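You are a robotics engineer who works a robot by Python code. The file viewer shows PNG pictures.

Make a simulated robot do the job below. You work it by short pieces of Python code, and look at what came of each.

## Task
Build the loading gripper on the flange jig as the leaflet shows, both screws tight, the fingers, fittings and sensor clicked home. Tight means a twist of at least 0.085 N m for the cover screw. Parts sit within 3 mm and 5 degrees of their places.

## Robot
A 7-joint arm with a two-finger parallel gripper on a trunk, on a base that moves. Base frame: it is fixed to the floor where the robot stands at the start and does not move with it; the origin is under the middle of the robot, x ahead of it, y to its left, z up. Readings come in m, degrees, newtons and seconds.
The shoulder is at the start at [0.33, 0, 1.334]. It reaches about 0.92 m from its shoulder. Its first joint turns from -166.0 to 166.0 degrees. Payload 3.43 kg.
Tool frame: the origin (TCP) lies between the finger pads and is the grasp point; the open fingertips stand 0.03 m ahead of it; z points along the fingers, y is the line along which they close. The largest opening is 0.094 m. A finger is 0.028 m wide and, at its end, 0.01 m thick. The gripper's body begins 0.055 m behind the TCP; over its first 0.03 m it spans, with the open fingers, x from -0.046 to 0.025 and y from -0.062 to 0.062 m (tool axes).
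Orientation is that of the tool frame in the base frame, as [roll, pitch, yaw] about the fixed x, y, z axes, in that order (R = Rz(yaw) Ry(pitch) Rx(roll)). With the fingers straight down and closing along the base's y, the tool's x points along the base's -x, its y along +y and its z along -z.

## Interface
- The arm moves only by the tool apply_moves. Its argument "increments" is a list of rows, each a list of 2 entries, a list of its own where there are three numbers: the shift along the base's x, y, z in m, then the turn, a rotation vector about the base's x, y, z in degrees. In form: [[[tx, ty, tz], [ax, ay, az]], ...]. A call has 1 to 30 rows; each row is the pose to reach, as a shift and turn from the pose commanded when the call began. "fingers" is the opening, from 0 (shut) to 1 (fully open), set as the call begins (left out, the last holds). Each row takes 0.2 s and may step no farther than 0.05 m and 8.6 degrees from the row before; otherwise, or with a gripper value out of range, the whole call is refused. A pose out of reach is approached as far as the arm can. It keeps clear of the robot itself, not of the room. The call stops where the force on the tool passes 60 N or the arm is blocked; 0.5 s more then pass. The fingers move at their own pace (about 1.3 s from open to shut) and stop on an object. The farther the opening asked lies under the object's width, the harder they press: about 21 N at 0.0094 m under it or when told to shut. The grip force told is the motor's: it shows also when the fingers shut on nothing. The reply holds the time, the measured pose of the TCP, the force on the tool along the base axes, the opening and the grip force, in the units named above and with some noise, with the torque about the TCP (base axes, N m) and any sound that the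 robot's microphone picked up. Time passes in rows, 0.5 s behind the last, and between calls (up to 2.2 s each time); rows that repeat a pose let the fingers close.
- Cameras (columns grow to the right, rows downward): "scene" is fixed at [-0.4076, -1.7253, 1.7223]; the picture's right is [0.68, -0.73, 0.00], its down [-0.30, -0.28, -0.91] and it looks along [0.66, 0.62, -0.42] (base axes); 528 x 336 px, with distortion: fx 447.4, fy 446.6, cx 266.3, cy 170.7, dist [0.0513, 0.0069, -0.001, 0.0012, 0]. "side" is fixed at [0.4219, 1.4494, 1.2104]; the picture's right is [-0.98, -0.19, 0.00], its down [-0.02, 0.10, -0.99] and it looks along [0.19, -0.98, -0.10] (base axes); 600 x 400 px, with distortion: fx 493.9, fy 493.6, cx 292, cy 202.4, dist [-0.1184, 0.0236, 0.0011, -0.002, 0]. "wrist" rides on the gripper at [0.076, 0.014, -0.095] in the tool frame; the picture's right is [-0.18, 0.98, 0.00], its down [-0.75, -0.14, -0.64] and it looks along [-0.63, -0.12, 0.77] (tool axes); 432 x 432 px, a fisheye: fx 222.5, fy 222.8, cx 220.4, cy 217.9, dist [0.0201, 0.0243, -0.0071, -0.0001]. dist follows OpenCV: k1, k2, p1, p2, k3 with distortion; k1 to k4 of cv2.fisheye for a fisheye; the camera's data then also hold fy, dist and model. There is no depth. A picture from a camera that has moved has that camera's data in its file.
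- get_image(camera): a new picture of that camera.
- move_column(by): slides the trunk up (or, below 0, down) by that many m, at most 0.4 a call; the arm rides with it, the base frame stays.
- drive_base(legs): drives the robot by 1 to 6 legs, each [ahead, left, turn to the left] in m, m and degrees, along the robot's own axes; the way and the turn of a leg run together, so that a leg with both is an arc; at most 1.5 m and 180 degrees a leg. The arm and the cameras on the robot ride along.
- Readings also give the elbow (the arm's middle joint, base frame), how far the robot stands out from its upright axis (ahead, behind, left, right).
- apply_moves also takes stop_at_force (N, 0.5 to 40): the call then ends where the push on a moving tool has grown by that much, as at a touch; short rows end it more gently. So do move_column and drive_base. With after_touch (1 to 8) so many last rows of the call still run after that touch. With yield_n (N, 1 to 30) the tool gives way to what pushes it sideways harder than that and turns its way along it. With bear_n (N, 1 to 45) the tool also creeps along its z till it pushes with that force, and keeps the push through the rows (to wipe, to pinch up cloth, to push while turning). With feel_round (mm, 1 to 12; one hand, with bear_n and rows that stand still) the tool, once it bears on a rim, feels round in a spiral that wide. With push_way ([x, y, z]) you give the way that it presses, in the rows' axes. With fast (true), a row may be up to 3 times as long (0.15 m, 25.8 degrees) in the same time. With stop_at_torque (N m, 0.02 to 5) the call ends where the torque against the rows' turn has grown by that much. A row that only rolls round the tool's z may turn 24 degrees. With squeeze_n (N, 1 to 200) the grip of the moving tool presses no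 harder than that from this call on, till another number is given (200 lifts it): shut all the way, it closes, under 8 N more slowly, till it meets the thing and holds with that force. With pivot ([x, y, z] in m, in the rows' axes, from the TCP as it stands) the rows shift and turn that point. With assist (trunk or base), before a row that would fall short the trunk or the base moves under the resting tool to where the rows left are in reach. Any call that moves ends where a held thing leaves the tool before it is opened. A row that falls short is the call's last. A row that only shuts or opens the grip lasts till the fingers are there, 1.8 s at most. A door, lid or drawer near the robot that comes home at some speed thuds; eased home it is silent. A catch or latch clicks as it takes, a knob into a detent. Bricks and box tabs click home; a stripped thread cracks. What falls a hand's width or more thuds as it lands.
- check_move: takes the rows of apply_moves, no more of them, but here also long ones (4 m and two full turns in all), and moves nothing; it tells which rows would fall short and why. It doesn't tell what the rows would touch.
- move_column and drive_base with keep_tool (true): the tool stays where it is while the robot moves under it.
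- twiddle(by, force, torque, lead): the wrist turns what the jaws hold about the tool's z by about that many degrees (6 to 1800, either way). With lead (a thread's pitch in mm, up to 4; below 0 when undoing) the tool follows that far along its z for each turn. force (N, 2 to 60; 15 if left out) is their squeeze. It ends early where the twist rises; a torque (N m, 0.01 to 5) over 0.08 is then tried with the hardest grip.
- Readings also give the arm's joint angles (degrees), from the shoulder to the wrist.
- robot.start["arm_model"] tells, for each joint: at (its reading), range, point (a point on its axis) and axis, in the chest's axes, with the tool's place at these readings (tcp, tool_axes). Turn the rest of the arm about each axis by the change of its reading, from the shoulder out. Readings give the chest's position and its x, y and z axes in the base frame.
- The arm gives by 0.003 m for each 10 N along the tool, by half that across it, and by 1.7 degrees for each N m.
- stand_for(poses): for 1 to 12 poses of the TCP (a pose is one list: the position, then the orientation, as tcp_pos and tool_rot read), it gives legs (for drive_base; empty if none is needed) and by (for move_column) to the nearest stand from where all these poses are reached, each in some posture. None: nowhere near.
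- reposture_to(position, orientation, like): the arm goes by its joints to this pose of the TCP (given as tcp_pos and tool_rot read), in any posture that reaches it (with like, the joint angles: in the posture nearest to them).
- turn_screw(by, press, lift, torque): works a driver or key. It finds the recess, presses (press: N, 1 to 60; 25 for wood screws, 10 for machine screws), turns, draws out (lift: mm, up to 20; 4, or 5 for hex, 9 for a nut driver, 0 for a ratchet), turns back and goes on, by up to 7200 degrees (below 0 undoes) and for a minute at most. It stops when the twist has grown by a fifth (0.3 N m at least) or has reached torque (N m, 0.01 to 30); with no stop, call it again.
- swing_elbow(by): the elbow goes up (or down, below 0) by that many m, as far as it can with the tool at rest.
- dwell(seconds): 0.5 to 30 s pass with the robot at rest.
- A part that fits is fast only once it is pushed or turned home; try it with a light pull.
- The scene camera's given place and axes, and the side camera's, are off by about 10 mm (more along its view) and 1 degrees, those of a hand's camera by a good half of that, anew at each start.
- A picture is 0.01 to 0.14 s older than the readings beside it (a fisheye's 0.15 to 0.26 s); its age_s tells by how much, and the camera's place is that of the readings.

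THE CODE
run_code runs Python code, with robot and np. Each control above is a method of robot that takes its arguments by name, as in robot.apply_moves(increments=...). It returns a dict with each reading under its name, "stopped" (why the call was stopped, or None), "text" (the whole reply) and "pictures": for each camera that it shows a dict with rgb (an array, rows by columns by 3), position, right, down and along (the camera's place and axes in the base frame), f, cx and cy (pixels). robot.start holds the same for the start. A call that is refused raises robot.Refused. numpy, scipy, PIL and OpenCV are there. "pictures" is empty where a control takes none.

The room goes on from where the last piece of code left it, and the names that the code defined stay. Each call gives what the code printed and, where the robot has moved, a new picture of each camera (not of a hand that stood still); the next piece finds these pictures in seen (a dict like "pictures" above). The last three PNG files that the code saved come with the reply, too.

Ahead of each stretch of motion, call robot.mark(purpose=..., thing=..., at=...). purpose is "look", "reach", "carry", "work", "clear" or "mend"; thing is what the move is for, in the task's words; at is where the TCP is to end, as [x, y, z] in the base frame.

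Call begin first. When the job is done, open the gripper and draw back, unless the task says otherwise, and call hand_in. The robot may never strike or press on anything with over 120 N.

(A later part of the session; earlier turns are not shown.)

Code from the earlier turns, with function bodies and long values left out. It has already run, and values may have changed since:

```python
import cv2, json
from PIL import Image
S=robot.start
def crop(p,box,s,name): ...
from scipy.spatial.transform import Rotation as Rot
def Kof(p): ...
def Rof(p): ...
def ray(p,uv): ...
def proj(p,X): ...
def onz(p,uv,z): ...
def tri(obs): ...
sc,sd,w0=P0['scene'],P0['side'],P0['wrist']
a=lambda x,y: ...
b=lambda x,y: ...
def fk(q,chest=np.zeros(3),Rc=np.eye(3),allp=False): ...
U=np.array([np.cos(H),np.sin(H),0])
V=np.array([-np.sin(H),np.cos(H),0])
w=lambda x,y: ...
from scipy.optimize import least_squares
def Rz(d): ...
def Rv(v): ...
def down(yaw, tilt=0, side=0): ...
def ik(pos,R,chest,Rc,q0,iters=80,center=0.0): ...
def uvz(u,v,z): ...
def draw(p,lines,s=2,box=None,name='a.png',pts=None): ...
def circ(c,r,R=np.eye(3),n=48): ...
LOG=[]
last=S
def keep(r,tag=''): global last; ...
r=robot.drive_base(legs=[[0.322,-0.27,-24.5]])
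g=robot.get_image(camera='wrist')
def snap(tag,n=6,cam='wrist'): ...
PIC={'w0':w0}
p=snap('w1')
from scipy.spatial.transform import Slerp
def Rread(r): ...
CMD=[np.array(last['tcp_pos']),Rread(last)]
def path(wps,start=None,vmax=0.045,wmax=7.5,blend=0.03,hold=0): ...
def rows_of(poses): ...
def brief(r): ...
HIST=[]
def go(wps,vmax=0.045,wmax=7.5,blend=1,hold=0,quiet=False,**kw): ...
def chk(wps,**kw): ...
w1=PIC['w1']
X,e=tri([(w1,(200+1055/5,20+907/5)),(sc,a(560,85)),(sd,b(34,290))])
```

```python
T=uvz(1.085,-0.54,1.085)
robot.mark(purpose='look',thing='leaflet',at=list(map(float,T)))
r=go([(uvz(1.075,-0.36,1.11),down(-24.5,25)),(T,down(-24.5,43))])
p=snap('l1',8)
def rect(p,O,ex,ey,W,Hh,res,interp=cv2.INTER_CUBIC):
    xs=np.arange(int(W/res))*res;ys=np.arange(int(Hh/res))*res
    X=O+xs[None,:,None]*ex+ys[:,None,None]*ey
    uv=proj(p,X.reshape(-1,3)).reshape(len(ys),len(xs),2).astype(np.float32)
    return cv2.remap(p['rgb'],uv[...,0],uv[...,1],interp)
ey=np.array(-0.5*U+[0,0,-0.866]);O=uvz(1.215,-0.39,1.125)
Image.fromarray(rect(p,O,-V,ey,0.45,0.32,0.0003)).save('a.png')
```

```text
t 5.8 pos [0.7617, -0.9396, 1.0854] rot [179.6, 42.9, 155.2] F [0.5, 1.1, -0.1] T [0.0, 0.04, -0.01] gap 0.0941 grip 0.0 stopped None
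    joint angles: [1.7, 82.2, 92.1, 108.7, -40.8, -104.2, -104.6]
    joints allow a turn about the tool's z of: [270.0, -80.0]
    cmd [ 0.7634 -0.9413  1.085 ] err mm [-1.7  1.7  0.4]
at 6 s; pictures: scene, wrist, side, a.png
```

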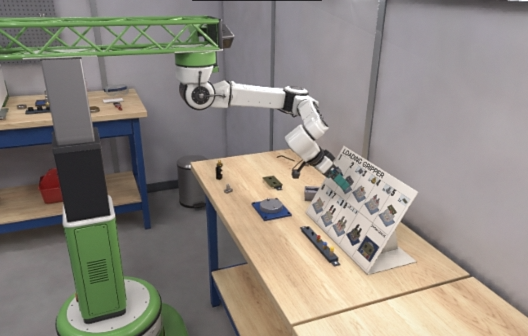

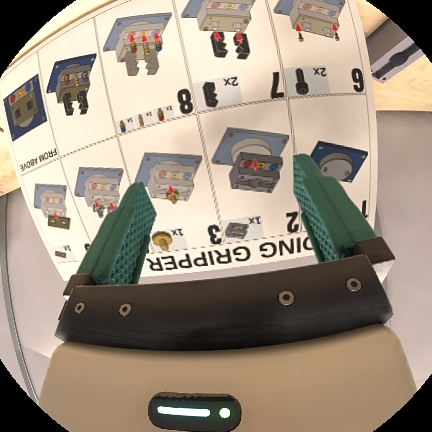

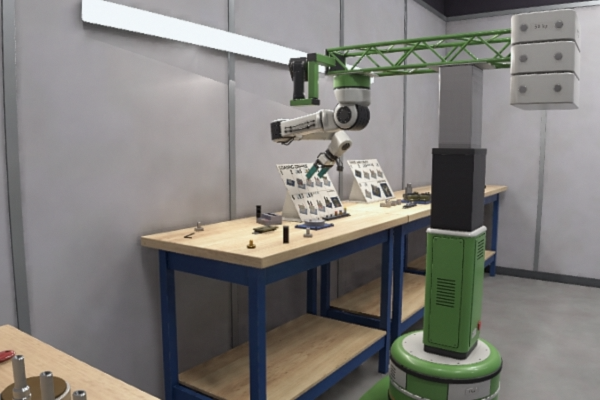

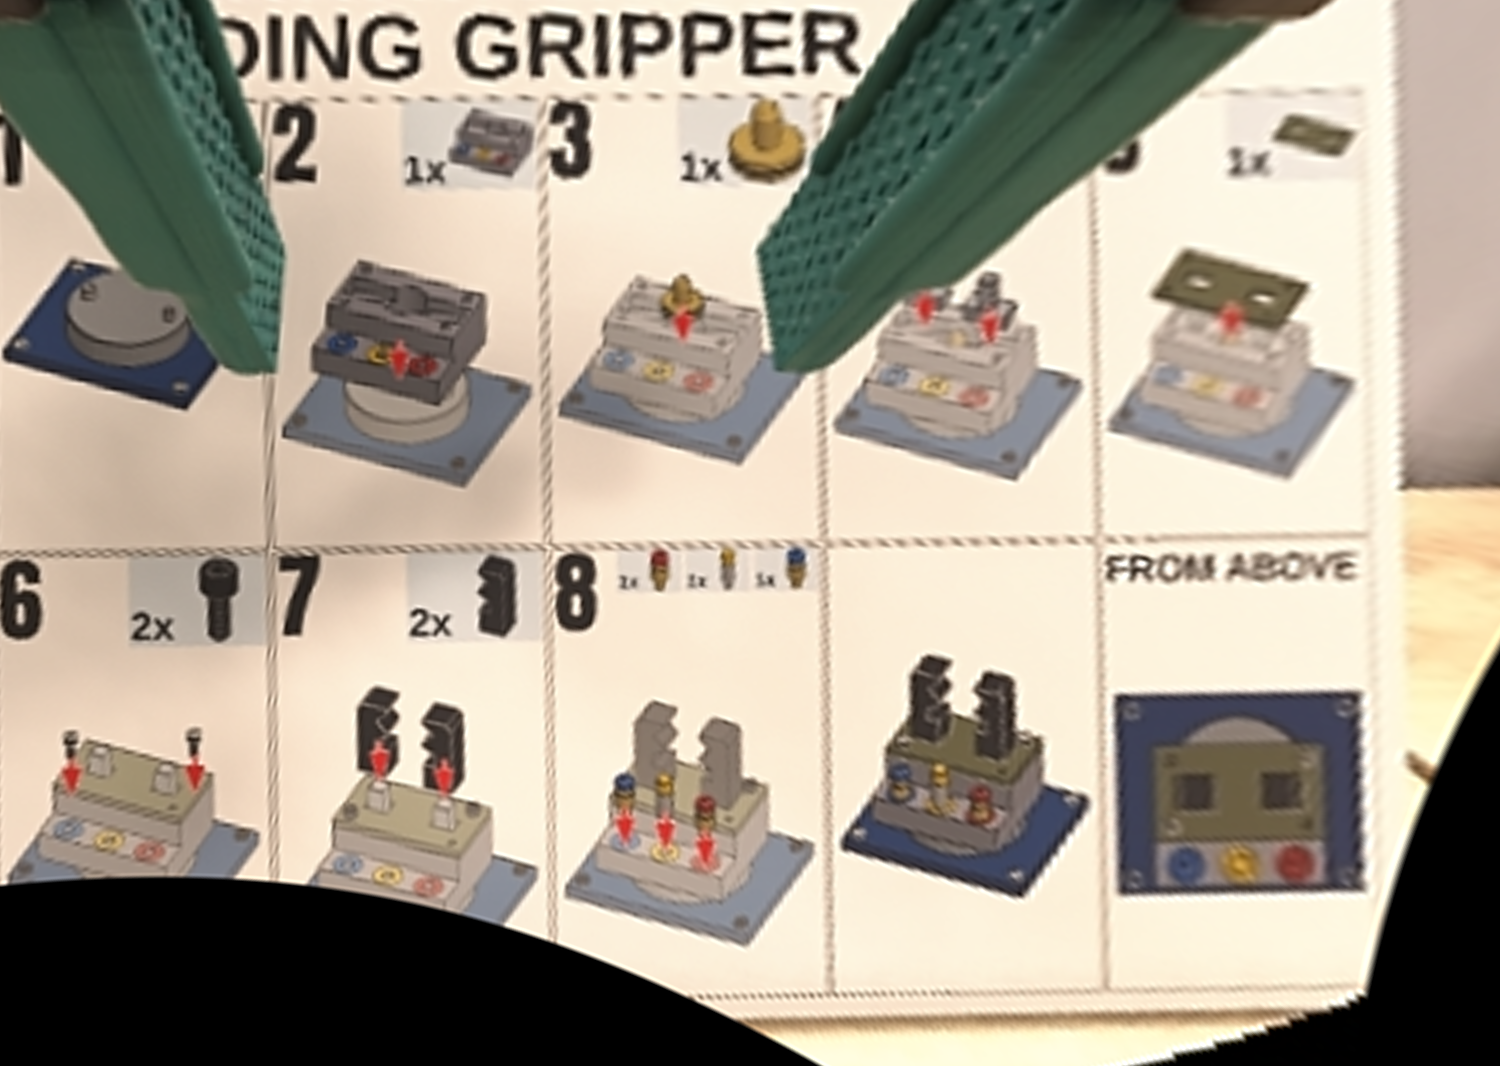

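```python
p=PIC['l1']
Image.fromarray(rect(p,O+ey*0.025,-V,ey,0.25,0.13,0.00015,cv2.INTER_LANCZOS4)).save('a.png')
Image.fromarray(rect(p,O+ey*0.16,-V,ey,0.25,0.13,0.00015,cv2.INTER_LANCZOS4)).save('b.png')
im1=rect(p,O+ey*0.06-V*0.245,-V,ey,0.17,0.09,0.00015,cv2.INTER_LANCZOS4)
im2=rect(p,O+ey*0.19-V*0.245,-V,ey,0.17,0.09,0.00015,cv2.INTER_LANCZOS4)
Image.fromarray(np.vstack([im1,im2])).save('c.png')
print(last['text'])
for k in ('w0','w1','l1'):
    q=PIC[k];Rt=Rot.from_euler('xyz',q['rot'],degrees=True).as_matrix()
    print(k,Rt.T@(q['position']-q['tcp']),(Rt.T@Rof(q)).T.ravel())
```

```text
time_s: 5.8
tcp_pos: [0.7617, -0.9396, 1.0854]
tool_rot: [179.6, 42.9, 155.2]
force: [0.5, 1.1, -0.1]
ft_torque: [0.0, 0.04, -0.01]
finger_gap: 0.0941
grip_force: 0.0
joint angles: [1.7, 82.2, 92.1, 108.7, -40.8, -104.2, -104.6]
elbow: [0.876, -0.6574, 1.279]
joints allow a turn about the tool's z of: [270.0, -80.0]
trunk travel left (down, up): [-0.529, 0.081]
robot x, y, heading: [0.2589, -0.3282, -24.1]
stands out: [0.767, 0.45, 0.311, 0.415]
chest position: [0.5612, -0.4624, 1.3322]
chest axes: [[0.9122, -0.4098, -0.0002], [0.4098, 0.9122, -0.0001], [0.0002, 0.0, 1.0]]
w0 [ 0.0781  0.0133 -0.095 ] [-0.1852  0.9827  0.     -0.7551 -0.1423 -0.6399 -0.6289 -0.1186  0.7684]
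w1 [ 0.0785  0.0158 -0.0933] [-0.1854  0.9827 -0.0015 -0.7546 -0.1434 -0.6403 -0.6294 -0.1176  0.7681]
l1 [ 0.0753  0.0142 -0.0947] [-0.1816  0.9834 -0.0006 -0.7539 -0.1396 -0.642  -0.6314 -0.1162  0.7667]
at 6 s; pictures: a.png, b.png, c.png
```

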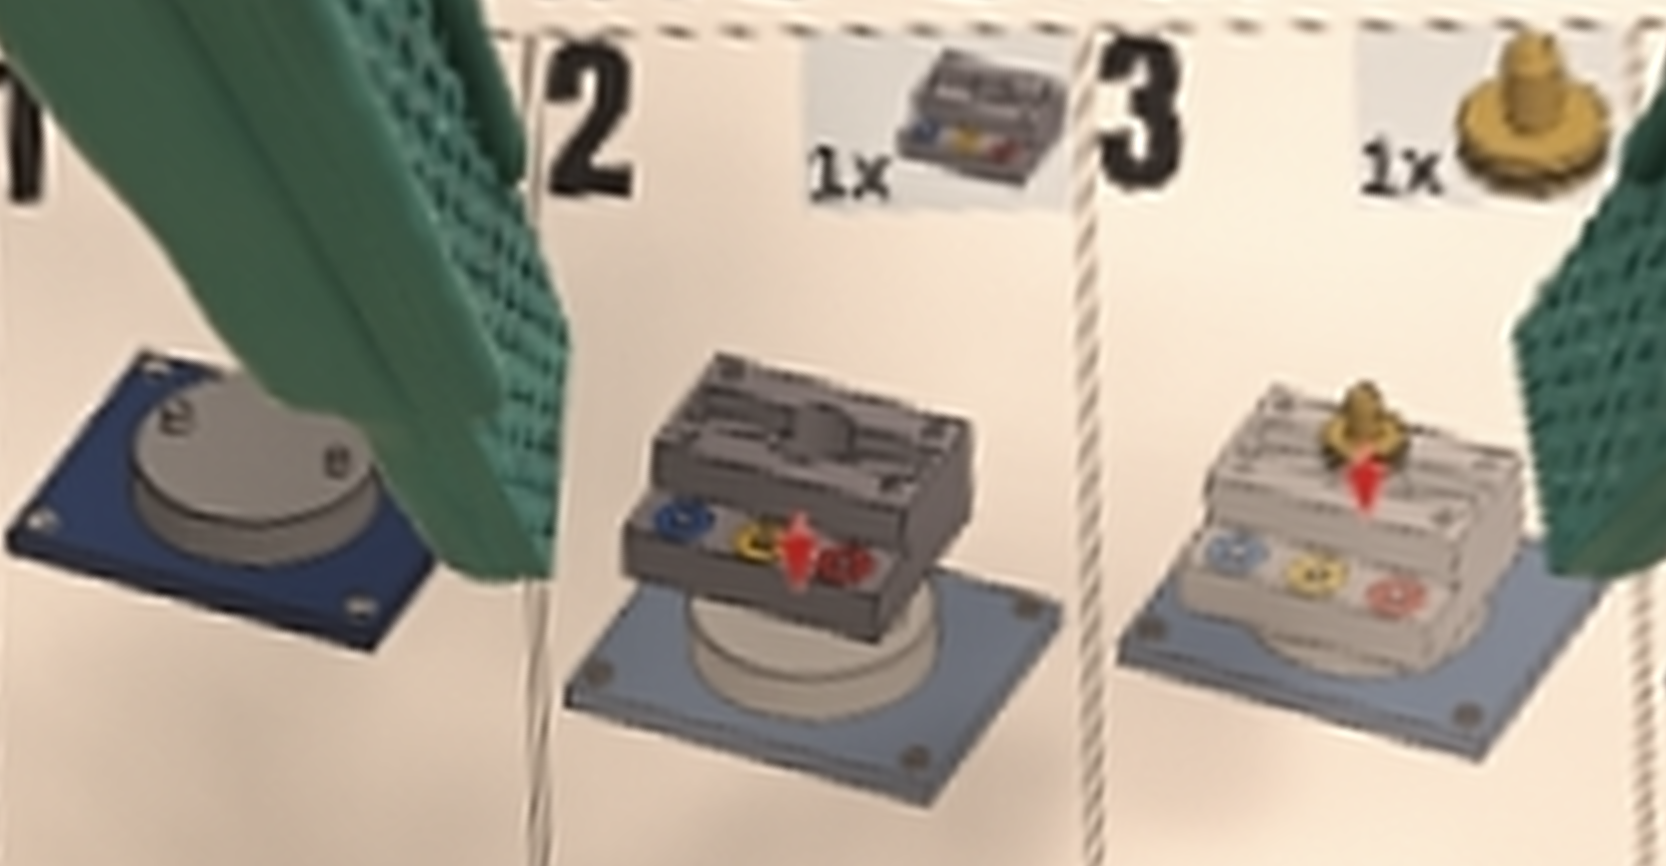

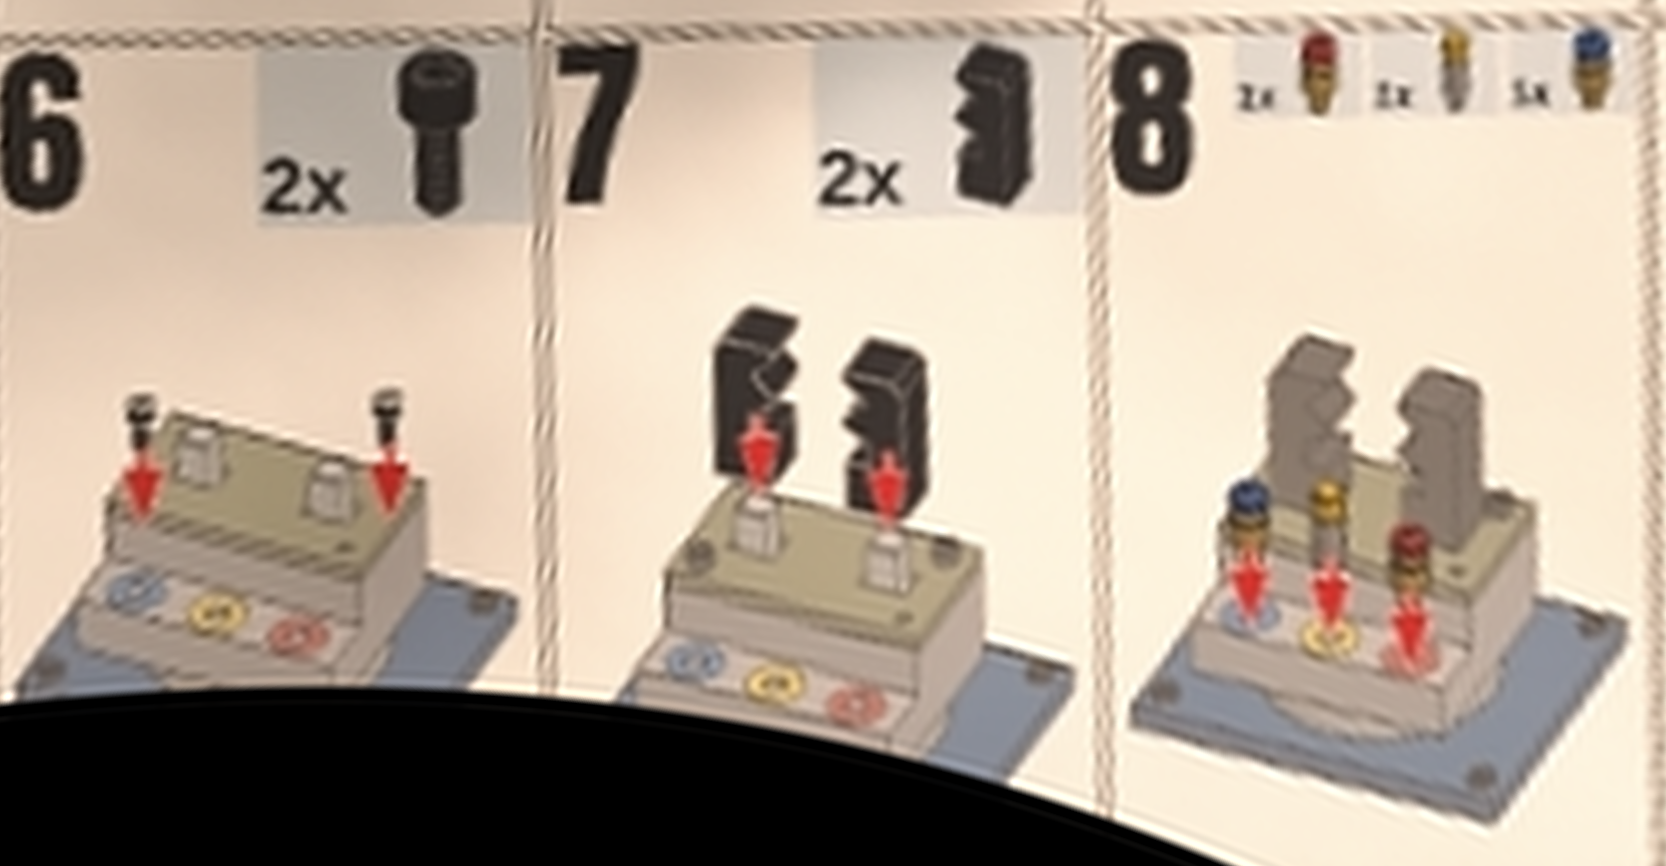

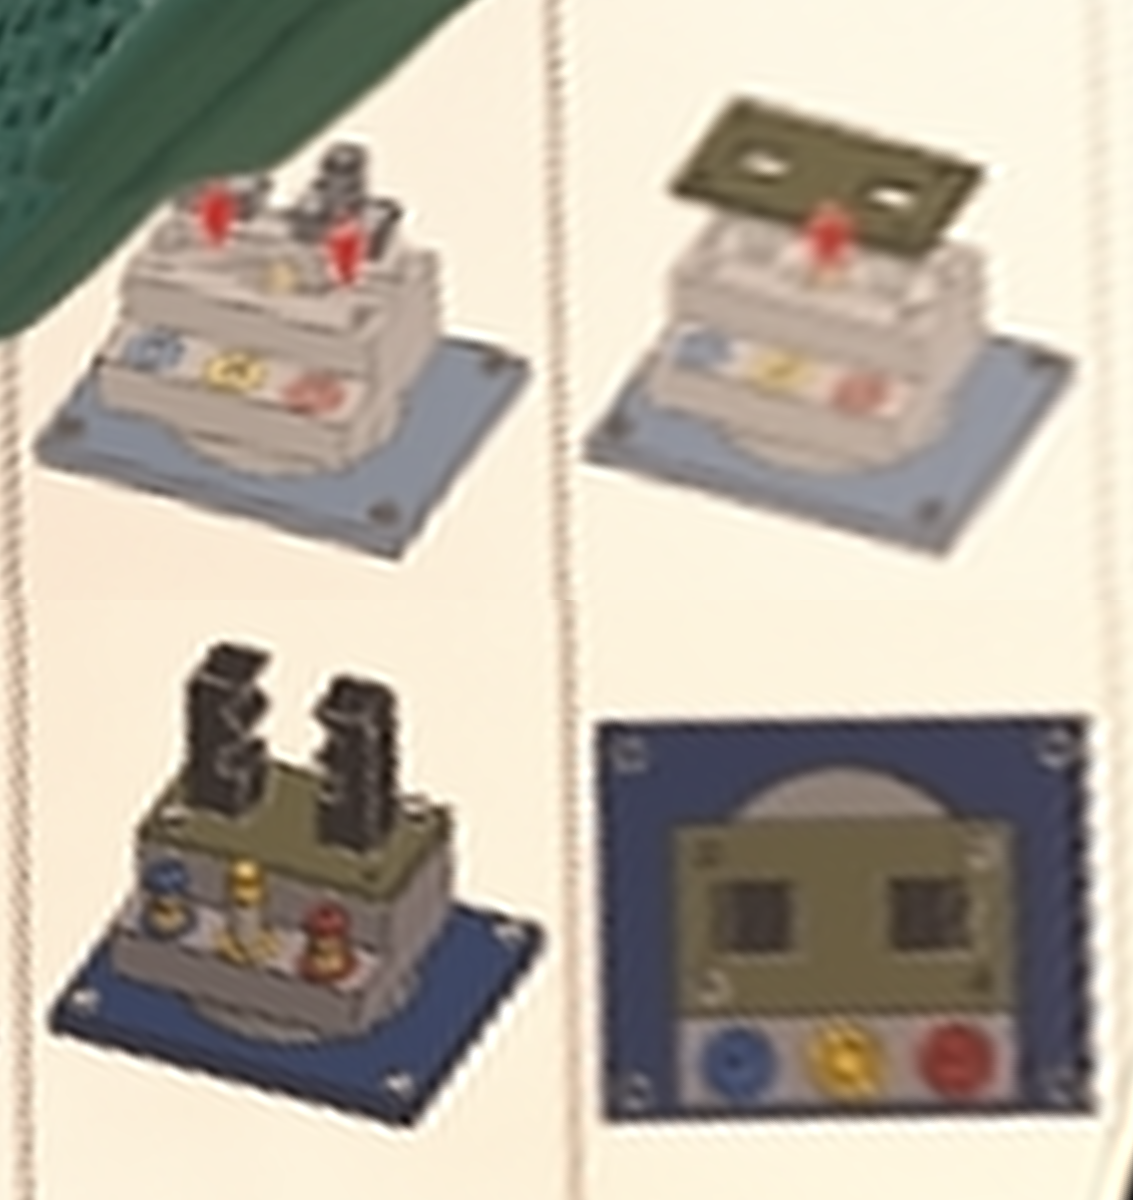

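```python
T=uvz(1.02,-0.39,0.99)
robot.mark(purpose='reach',thing='gripper body',at=[0.955,-0.69,0.89])
r=go([(uvz(1.03,-0.47,1.04),down(-24.5,20)),(T,down(-24.5,0))])
p=snap('j1',8)
def top(p,z,u0,u1,v0,v1,res,interp=cv2.INTER_CUBIC):
    # picture: up = +u, left = +v
    return rect(p,uvz(u1,v1,z),-V,-U,v1-v0,u1-u0,res,interp)
Image.fromarray(top(p,0.86,0.85,1.3,-0.75,-0.05,0.0005)).save('a.png')
q=p;Rt=Rot.from_euler('xyz',q['rot'],degrees=True).as_matrix()
print(Rt.T@(q['position']-q['tcp']),(Rt.T@Rof(q)).T.ravel())
print(CMD[1].T@(q['position']-CMD[0]),(CMD[1].T@Rof(q)).T.ravel())
```

```text
t 7.7 pos [0.7662, -0.7756, 0.9891] rot [-179.8, 0.0, 155.2] F [0.1, 0.0, -0.5] T [0.0, -0.02, 0.03] gap 0.0941 grip 0.1 stopped None
    joint angles: [-28.3, 67.9, 96.0, 113.1, -67.4, -93.3, -84.7]
    joints allow a turn about the tool's z of: [260.0, -100.0]
    cmd [ 0.7664 -0.7779  0.99  ] err mm [-0.2  2.3 -0.9]
[ 0.0765  0.0136 -0.0954] [-0.1853  0.9827 -0.0029 -0.7529 -0.1439 -0.6422 -0.6315 -0.1168  0.7665]
[ 0.0776  0.0163 -0.0945] [-0.1904  0.9817  0.0005 -0.7522 -0.1456 -0.6427 -0.6308 -0.1228  0.7661]
at 8 s; pictures: scene, wrist, side, a.png
```

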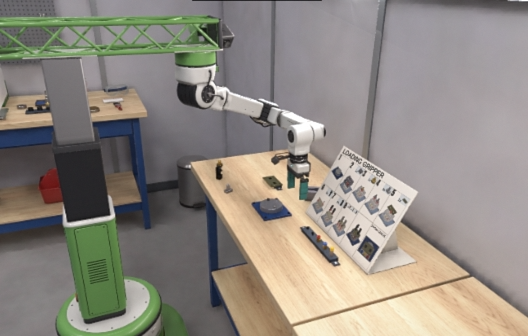

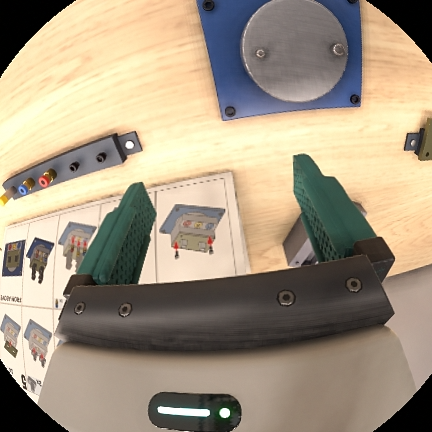

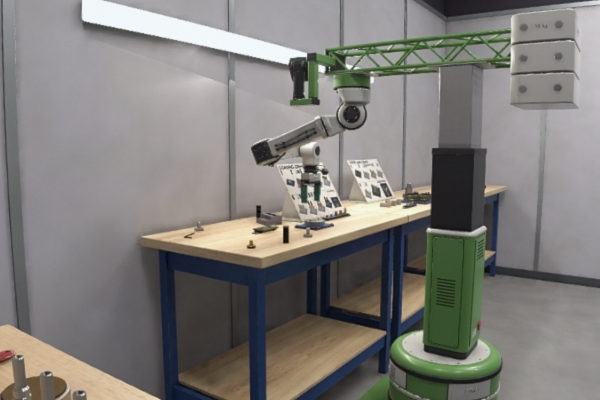

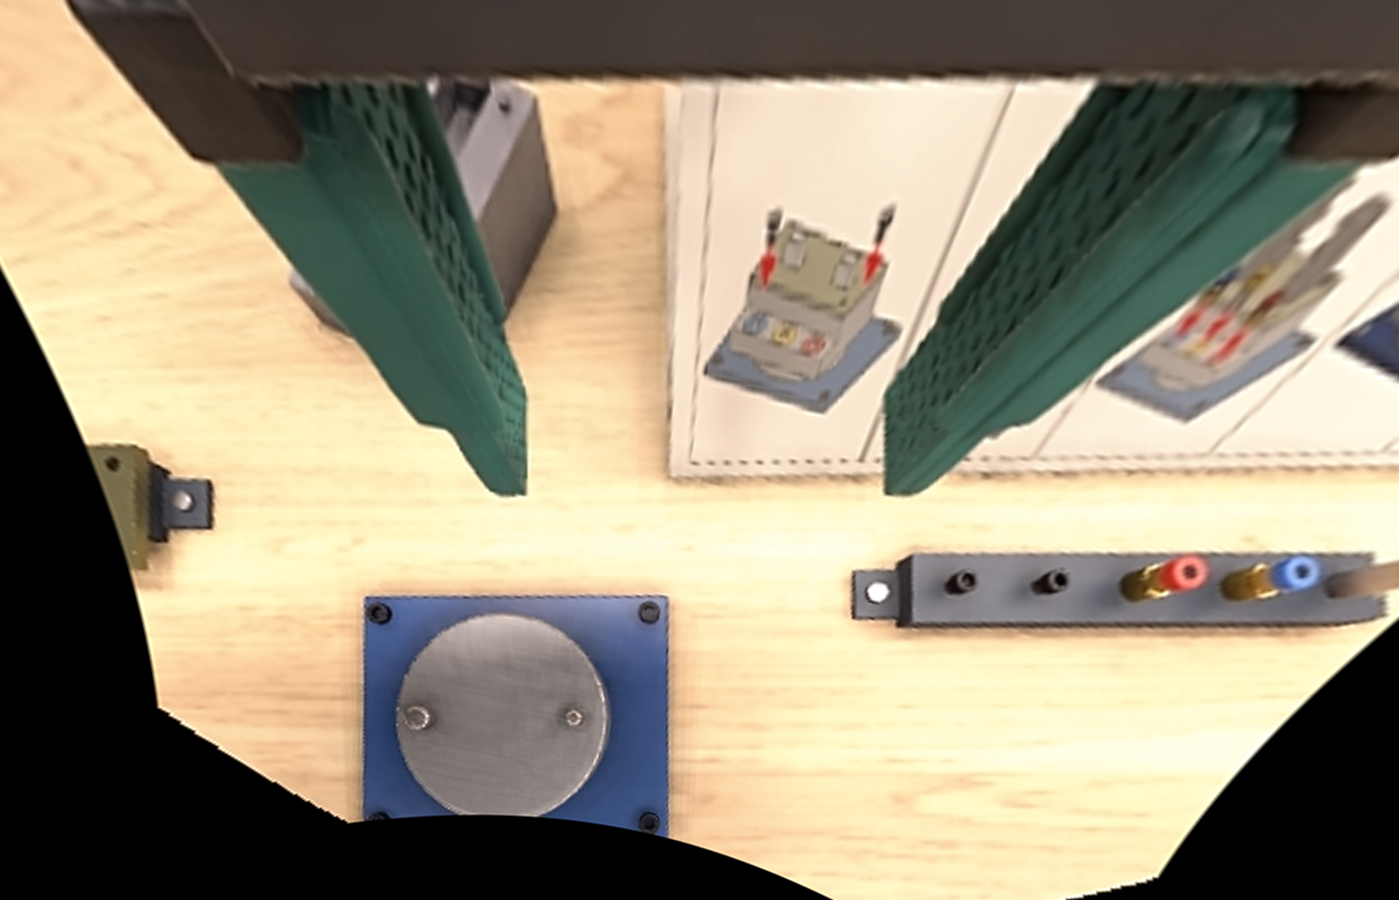

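```python
al=np.array([-0.6302,-0.1184,0.7675]);al/=np.linalg.norm(al);ri=np.array([al[1],-al[0],0]);ri/=np.linalg.norm(ri)
RM=np.array([ri,np.cross(al,ri),al]).T;TM=np.array([0.0765,0.0142,-0.095])
print(RM.T)
pt=dict(PIC['j1']);pt.update(position=TM,right=RM[:,0],down=RM[:,1],along=RM[:,2])
L=[np.array([[0.014,s*0.047,-0.03],[0.014,s*0.047,0.03],[-0.014,s*0.047,0.03],[-0.014,s*0.047,-0.03]]) for s in (-1,1)]
L+=[np.array([[0.014,s*0.047,0.03],[0.014,s*0.057,0.03],[0.014,s*0.057,0.01]]) for s in (-1,1)]
pt['rgb']=PIC['w1']['rgb']
i1=draw(pt,L,8,(70,170,170,290),None);i2=draw(pt,L,8,(280,145,380,265),None)
Image.fromarray(np.hstack([i1,i2])).save('a.png')
ims=[top(PIC[k],0.85,0.85,1.25,-0.5,0.0,0.0006) for k in ('w1','j1')]
Image.fromarray(np.hstack(ims)).save('b.png')
```

```text
[[-0.1846  0.9828  0.    ]
 [-0.7542 -0.1417 -0.6412]
 [-0.6301 -0.1184  0.7674]]
at 8 s; pictures: a.png, b.png
```

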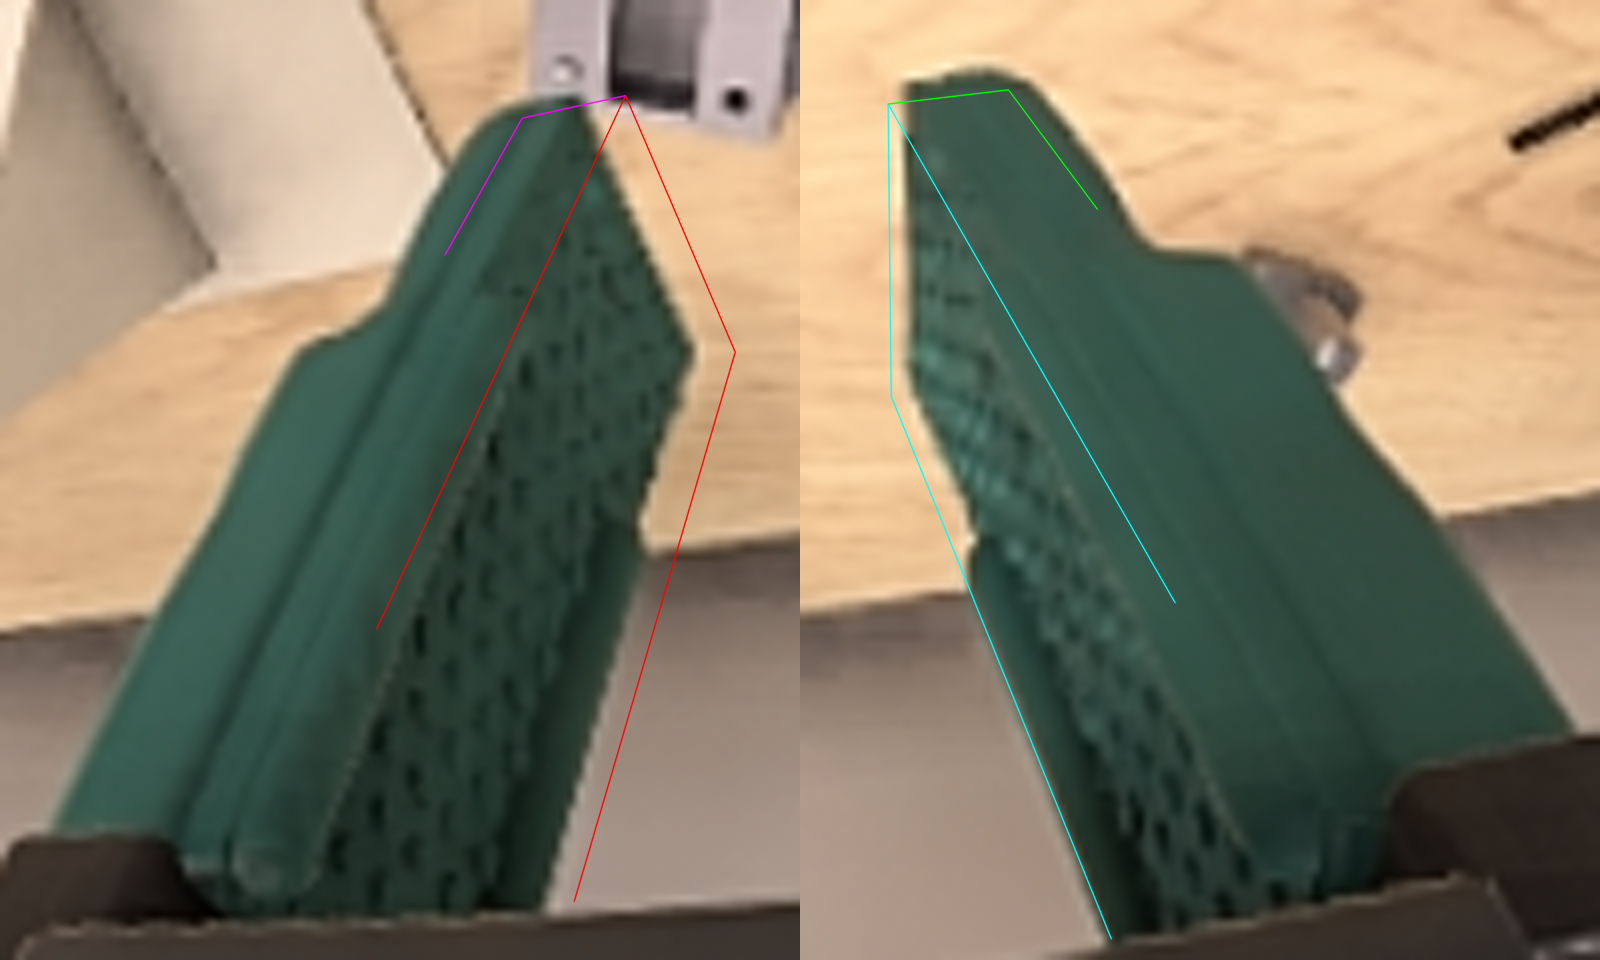

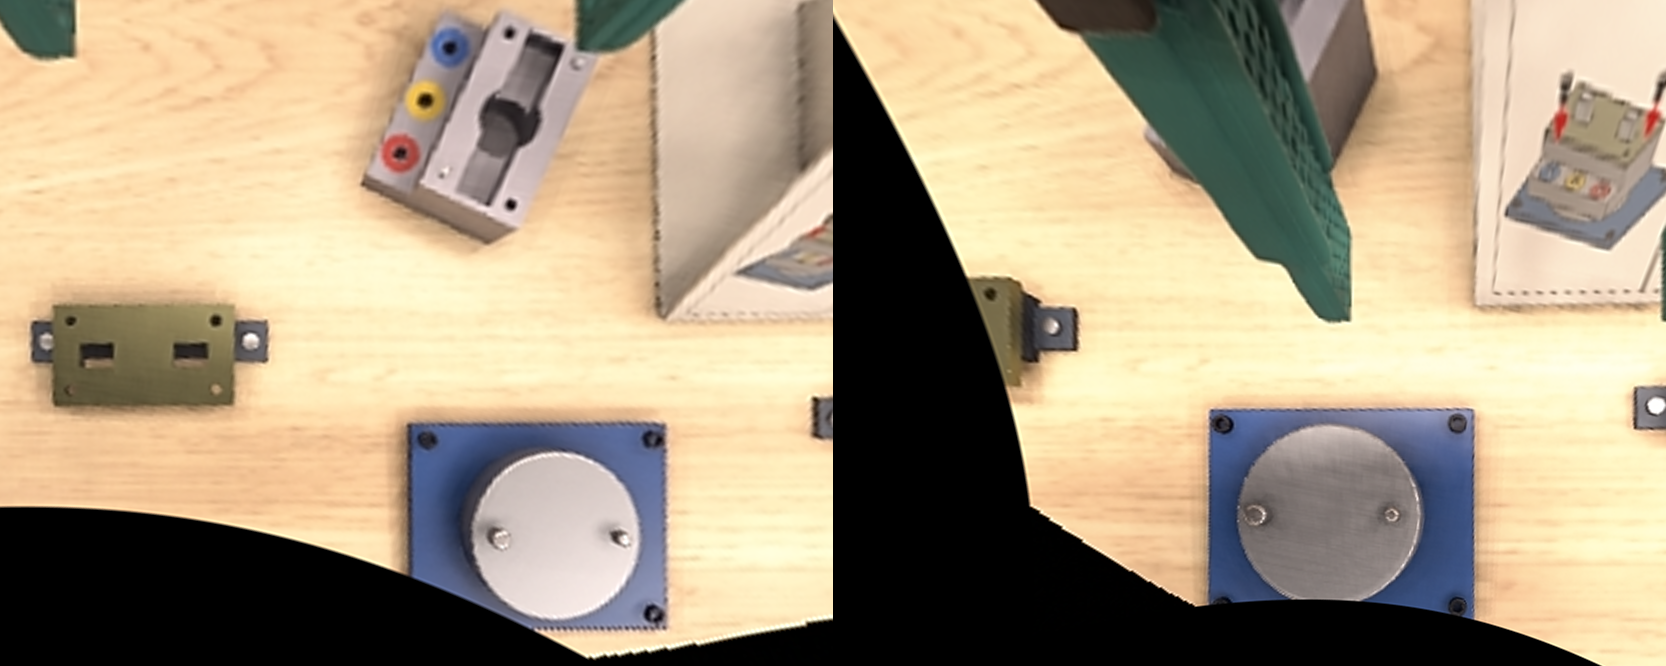

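```python
from scipy import ndimage as ndi
def toolpose(p):
    R=Rof(p)@RM.T; return p['position']-R@TM,R
CAL=np.zeros(6)  # mount error: rotvec (rad, tool axes), shift (m, tool axes)
def cam(tag,cal=None,dp=None):
    p=PIC[tag] if isinstance(tag,str) else tag
    cal=CAL if cal is None else cal
    t,R=toolpose(p)
    dp=p.get('dp') if dp is None else dp
    if dp is not None: t=t+dp[3:];R=Rot.from_rotvec(dp[:3]).as_matrix()@R
    Rc=R@Rot.from_rotvec(cal[:3]).as_matrix()@RM
    q=dict(p);q.update(position=t+R@(TM+cal[3:]),right=Rc[:,0],down=Rc[:,1],along=Rc[:,2],t=t,R=R);return q
def camT(tag,cal=None):
    p=PIC[tag] if isinstance(tag,str) else tag
    cal=CAL if cal is None else cal
    Rc=Rot.from_rotvec(cal[:3]).as_matrix()@RM
    q=dict(p);q.update(position=TM+cal[3:],right=Rc[:,0],down=Rc[:,1],along=Rc[:,2]);return q
def woodmask(p):
    im=p['rgb'].astype(float);r_,g_,b_=im[...,0],im[...,1],im[...,2]
    m=(r_>150)&(g_/(r_+1)>0.72)&(b_/(r_+1)>0.5)&(b_/(r_+1)<0.87)&(b_/(g_+1)<0.905)
    m[285:]=False
    yy,xx=np.mgrid[:432,:432];m&=np.hypot(xx-p['cx'],yy-p['cy'])<250
    m=ndi.binary_closing(m,iterations=1)
    return ndi.binary_erosion(m,iterations=3)
def warp(p,img,z,u0,u1,v0,v1,res,interp=cv2.INTER_CUBIC):
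    q=dict(p);q['rgb']=img;return top(q,z,u0,u1,v0,v1,res,interp)
def ontable(u,v):
    ok=(u>0.78)&(u<1.36)&(v<0.26)&(v>-0.95)
    ok&=~((u>1.04)&(v<-0.37))
    return ok
def texmatch(A,B,z,res=0.0008,half=22,srch=8,box=(0.78,1.36,-0.9,0.26),minc=0.7):
    u0,u1,v0,v1=box;G=[];M=[]
    for p in (A,B):
        g=p['rgb'][...,1:].astype(np.float32).mean(2)
        g=warp(p,g,z,*box,res);m=warp(p,woodmask(p).astype(np.float32),z,*box,res,cv2.INTER_LINEAR)>0.99
        wgt=m.astype(np.float32)
        lo=cv2.GaussianBlur(g*wgt,(0,0),6)/np.maximum(cv2.GaussianBlur(wgt,(0,0),6),1e-3)
        G.append((cv2.GaussianBlur(g*wgt+lo*(1-wgt),(0,0),1.0)-lo)*wgt);M.append(m)
    out=[];h,w_=G[0].shape;e=half+srch
    for y in range(e,h-e,half):
        for x in range(e,w_-e,half):
            u,v=u1-y*res,v1-x*res
            if not ontable(u,v): continue
            if not(M[0][y-half:y+half+1,x-half:x+half+1].all() and M[1][y-half-2:y+half+3,x-half-2:x+half+3].all()): continue
            t=G[0][y-half:y+half+1,x-half:x+half+1];c=cv2.matchTemplate(G[1][y-e:y+e+1,x-e:x+e+1],t,cv2.TM_CCOEFF_NORMED)
            j,i=np.unravel_index(c.argmax(),c.shape)
            if c[j,i]<minc or min(i,j)<1 or max(i,j)>2*srch-1: continue
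            n=c[j-1:j+2,i-1:i+2].astype(float)
            gx=np.array([n[1,2]-n[1,0],n[2,1]-n[0,1]])/2
            Hs=-np.array([[n[1,2]+n[1,0]-2*n[1,1],(n[2,2]+n[0,0]-n[0,2]-n[2,0])/4],[0,n[2,1]+n[0,1]-2*n[1,1]]]);Hs[1,0]=Hs[0,1]
            ev,evec=np.linalg.eigh(Hs)
            if ev[0]<=1e-4: continue
            d=np.linalg.solve(Hs,gx)
            if np.abs(d).max()>1.5: continue
            d=d+[i-srch,j-srch]
            sig=np.sqrt((1.02-c[j,i])/ev/30+0.1**2)*res
            Wm=(evec/sig).T@np.array([-V,-U])
            out.append((proj(A,uvz(u,v,z)),proj(B,uvz(u-d[1]*res,v-d[0]*res,z)),Wm,c[j,i],d*res,(u,v)))
    return out
for A_,B_ in (('w1','j1'),('w0','w1')):
  for z in (0.85,0.856,0.862):
    m=texmatch(cam(A_),cam(B_),z,srch=14)
    print(A_,B_,z,len(m),np.median([x[4] for x in m],0)*1000 if m else None,np.std([x[4] for x in m],0)*1000 if m else None)
```

```text
w1 j1 0.85 22 [-8.3784 -5.127 ] [0.7371 1.4665]
w1 j1 0.856 64 [-6.5351 -3.9324] [0.7447 0.452 ]
w1 j1 0.862 66 [-1.2475 -0.9918] [0.9839 0.4444]
w0 w1 0.85 0 None None
w0 w1 0.856 0 None None
w0 w1 0.862 35 [-2.0011  5.5073] [1.105  0.9624]
at 8 s; pictures: none, as the robot has not moved
```

```python
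ZT=0.863
MATCH={}
MATCH[('w1','j1')]=texmatch(cam('w1'),cam('j1'),ZT,srch=8)
MATCH[('w0','w1')]=texmatch(cam('w0'),cam('w1'),ZT,srch=14)
MATCH[('w0','j1')]=texmatch(cam('w0'),cam('j1'),ZT,srch=16)
print({k:len(v) for k,v in MATCH.items()})
def planematch(A,B,X,ex,ey_,size=0.02,res=0.0003,srch=0.01,blur=1.5):
    n=int(size/res);s=int(srch/res)
    ta=rect(A,X-(ex+ey_)*n*res,ex,ey_,(2*n+1.5)*res,(2*n+1.5)*res,res).astype(np.float32)
    tb=rect(B,X-(ex+ey_)*(n+s)*res,ex,ey_,(2*(n+s)+1.5)*res,(2*(n+s)+1.5)*res,res).astype(np.float32)
    f=lambda t:cv2.GaussianBlur(t,(0,0),blur)-cv2.GaussianBlur(t,(0,0),blur*8)
    c=cv2.matchTemplate(f(tb),f(ta),cv2.TM_CCOEFF_NORMED);j,i=np.unravel_index(c.argmax(),c.shape)
    if min(i,j)<1 or max(i,j)>2*s-1: return None,0,None
    dx=(c[j,i+1]-c[j,i-1])/2/(2*c[j,i]-c[j,i+1]-c[j,i-1]);dy=(c[j+1,i]-c[j-1,i])/2/(2*c[j,i]-c[j+1,i]-c[j-1,i])
    d=np.array([i-s+dx,j-s+dy])*res
    return (proj(A,X),proj(B,X+ex*d[0]+ey_*d[1])),c[j,i],d
ims=[rect(cam(k),O+ey*0.12,-V,ey,0.3,0.2,0.0005) for k in ('l1','j1','w1')]
Image.fromarray(np.vstack(ims)).save('a.png')
```

```text
{('w1', 'j1'): 67, ('w0', 'w1'): 35, ('w0', 'j1'): 10}
at 8 s; pictures: a.png
```

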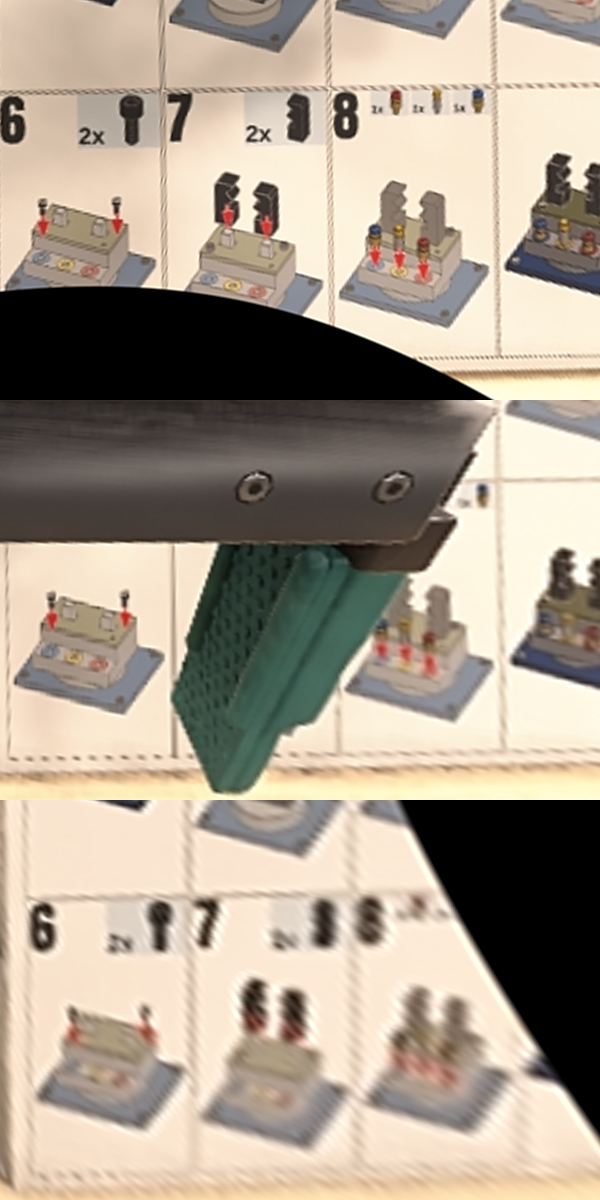

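```python
def rp(k,x,y): return proj(cam(k),O+ey*0.12-V*x*0.0005+ey*y*0.0005)
Xs=[]
for (x1,y1),(x2,y2) in [((43,227),(52,220)),((118,226),(125,217)),((423,272),(430,265)),((559,165),(563,160)),((477,100),(483,95)),((450,326),(456,320))]:
    X,e=tri([(cam('l1'),rp('l1',x1,y1)),(cam('j1'),rp('j1',x2,y2))]);Xs.append(X);print(X@U,X@V,X[2],e)
Xs=np.array(Xs);c0=Xs.mean(0);nrm=np.linalg.svd(Xs-c0)[2][2]
lx=np.cross(nrm,[0,0,1]);lx/=np.linalg.norm(lx);lx*=np.sign(lx@-V);ly=np.cross(nrm,lx);ly*=np.sign(-ly[2])
print(lx@U,lx@V,ly@U,ly[2])
def onplane(p,uv,c,n):
    d=ray(p,uv);return p['position']+d*((c-p['position'])@n)/(d@n)
PTS=[]  # generic 3d points: list of (tag,uv,sigma)
for (x,y),others in [((45,220),['j1','w1']),((118,220),['j1','w1']),((85,240),['j1','w1']),((428,270),['j1','w1']),((455,295),['j1','w1']),((425,215),['j1']),((560,190),['j1']),((545,250),['j1']),((600,200),['j1']),((590,280),['j1']),((245,200),['w1']),((150,115),['w1']),((280,115),['w1']),((240,20),['w1'])]:
    X=onplane(cam('l1'),rp('l1',x,y),c0,nrm);obs=[('l1',proj(cam('l1'),X),0.3)]
    for k in others:
        m,c,d=planematch(cam('l1'),cam(k),X,lx,ly,size=0.012,srch=0.008,blur=3 if k=='j1' else 5)
        print((x,y),k,round(c,2),None if d is None else d*1000)
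        if c>0.8: obs.append((k,m[1],0.3))
    if len(obs)>1: PTS.append(obs)
FING=[((142.06,181.7),-1,1),((156.4,213.3),-1,-1),((292.4,155.3),1,1),((293.3,191.8),1,-1)]
def solve(tags,sp=0.0003,sr=0.0007,verbose=True,fw=1.0):
    global CAL,ZT
    n=len(tags)
    def res(x,parts=False):
        cal=x[:6];z=x[6];cs={k:cam(k,cal,x[10+6*i:16+6*i]) for i,k in enumerate(tags)};R_=[]
        for (A_,B_),m in MATCH.items():
            if not m: continue
            XA=onz(cs[A_],[t[0] for t in m],z).reshape(-1,3);XB=onz(cs[B_],[t[1] for t in m],z).reshape(-1,3)
            R_.append(np.einsum('nij,nj->ni',np.array([t[2] for t in m]),XA-XB).ravel())
        rr=[]
        for obs in PTS:
            X,_=tri([(cs[k],uv) for k,uv,s in obs])
            rr+=[(proj(cs[k],X)-uv)/s for k,uv,s in obs]
        R_.append(np.ravel(rr))
        ct=camT('w1',cal)
        R_.append(np.ravel([(proj(ct,[sx*(0.014+x[9]),sy*(0.047+x[7]),0.03+x[8]])-uv)/0.4*fw for uv,sy,sx in FING]))
        R_.append(np.r_[cal[:3]/0.01,cal[3:]/0.005,x[7]/0.001,x[8]/0.0007,x[9]/0.0005])
        dp=x[10:].reshape(n,6);wt=np.array([3. if k=='w0' else 1. for k in tags])[:,None]
        R_.append((np.c_[dp[:,:3]/sr,dp[:,3:]/sp]/wt).ravel())
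        return R_ if parts else np.concatenate(R_)
    x0=np.r_[CAL,ZT,0,0,0,np.concatenate([PIC[k].get('dp',np.zeros(6)) for k in tags])]
    s=least_squares(res,x0,loss='soft_l1',f_scale=1.5,x_scale=0.001)
    cov=np.linalg.inv(s.jac.T@s.jac);sd_=np.sqrt(np.diag(cov))
    CAL=s.x[:6];ZT=s.x[6]
    for i,k in enumerate(tags): PIC[k]['dp']=s.x[10+6*i:16+6*i]
    if verbose:
        print('rot deg',np.degrees(CAL[:3]),'+-',np.degrees(sd_[:3]));print('shift mm',CAL[3:]*1000,'+-',sd_[3:6]*1000);print('ZT',ZT,sd_[6],'fing',s.x[7:10]*1000)
        print('rms',[round(float(np.sqrt(np.mean(q**2))),2) for q in res(s.x,True) if len(q)])
        for k in tags: print(k,np.degrees(PIC[k]['dp'][:3]),PIC[k]['dp'][3:]*1000)
solve(['w0','w1','l1','j1'])
```

```text
1.0946293485902783 -0.4150256156874283 0.9295733351498012 [array([0.3, 1.2]), array([-0.4, -1.1])]
1.0956612753642005 -0.4509548426660157 0.9298064827492362 [array([0.6, 1.8]), array([-0.6, -1.6])]
1.0835715548687832 -0.5985662700015622 0.910938041066907 [array([0.6, 1. ]), array([-0.3, -0.8])]
1.1109130226851769 -0.6658935412650142 0.9538316187864292 [array([0.5, 0.7]), array([-0.2, -0.6])]
1.1261877030668987 -0.625585924667691 0.981761501502723 [array([0.4, 0.8]), array([-0.2, -0.7])]
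1.0708501117840798 -0.6120126882555897 0.8872714735875427 [array([0.5, 0.7]), array([-0.3, -0.6])]
0.0038992882059582564 -0.9999923977468465 -0.5100283688223479 -0.8601552812249945
(45, 220) j1 0.99 [-0.2124 -2.5707]
(45, 220) w1 0.97 [ 3.4968 -0.3955]
(118, 220) j1 0.98 [-0.358 -2.42 ]
(118, 220) w1 0.96 [ 2.8656 -0.6768]
(85, 240) j1 0.81 [-0.5508 -2.5252]
(85, 240) w1 0.79 [ 2.0973 -0.5409]
(428, 270) j1 0.94 [-1.1358 -1.823 ]
(428, 270) w1 0.87 [ 1.1416 -1.0775]
(455, 295) j1 0.92 [-1.236  -2.0934]
(455, 295) w1 0.92 [ 0.3342 -0.83  ]
(425, 215) j1 0.89 [-1.0562 -2.1146]
(560, 190) j1 0.94 [-1.8543 -1.5867]
(545, 250) j1 0.8 [-1.921  -2.1568]
(600, 200) j1 0.96 [-1.8768 -1.6068]
(590, 280) j1 0.96 [-2.3783 -1.7904]
(245, 200) w1 0.96 [ 2.8865 -0.6108]
(150, 115) w1 0.97 [ 3.9394 -1.1173]
(280, 115) w1 0.96 [ 2.5893 -1.1548]
(240, 20) w1 0.86 [ 1.7106 -1.1594]
rot deg [-0.1063 -0.4035  0.2741] +- [0.0517 0.0505 0.0659]
shift mm [-1.3147  1.0939  1.4902] +- [0.5042 0.2453 0.5944]
ZT 0.8632032432243484 0.0006489575783572757 fing [ 2.0115 -0.5438 -0.2225]
rms [0.81, 0.96, 0.86, 0.31, 0.38, 0.8, 0.86]
w0 [-0.1099  0.0715  0.0344] [-0.2423  1.161  -0.0955]
w1 [-0.0927  0.006  -0.0108] [ 0.1435 -0.3795 -0.1374]
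l1 [ 0.0352 -0.005  -0.0166] [-0.019   0.375   0.0326]
j1 [ 0.0569 -0.0242  0.0584] [-0.0932 -0.098   0.1129]
at 8 s; pictures: none, as the robot has not moved
```

```python
def gridtop(k,z,uc,vc,half=0.06,res=0.00015,step=0.01,name=None):
    c=cam(k) if isinstance(k,str) else k
    im=top(c,z,uc-half,uc+half,vc-half,vc+half,res).copy()
    for u in np.arange(np.ceil((uc-half)/step)*step,uc+half,step):
        y=int(round((uc+half-u)/res));cv2.line(im,(0,y),(10,y),(255,0,0),1);cv2.putText(im,'%.0f'%(u*1000),(12,y+4),0,0.4,(255,0,0),1)
    for v in np.arange(np.ceil((vc-half)/step)*step,vc+half,step):
        x=int(round((vc+half-v)/res));cv2.line(im,(x,0),(x,10),(255,0,0),1);cv2.putText(im,'%.0f'%(v*1000),(x-15,22),0,0.4,(255,0,0),1)
    if name: Image.fromarray(im).save(name)
    return im
def uv_(X): X=np.array(X);return np.array([X@U,X@V,X[2]])
Image.fromarray(np.hstack([gridtop(k,0.893,0.945,-0.305,0.06) for k in ('w1','j1')])).save('a.png')
Image.fromarray(np.hstack([gridtop(k,0.903,1.165,-0.28,0.07,0.000175) for k in ('w1','w0')])).save('b.png')
```

```text
at 8 s; pictures: a.png, b.png
```

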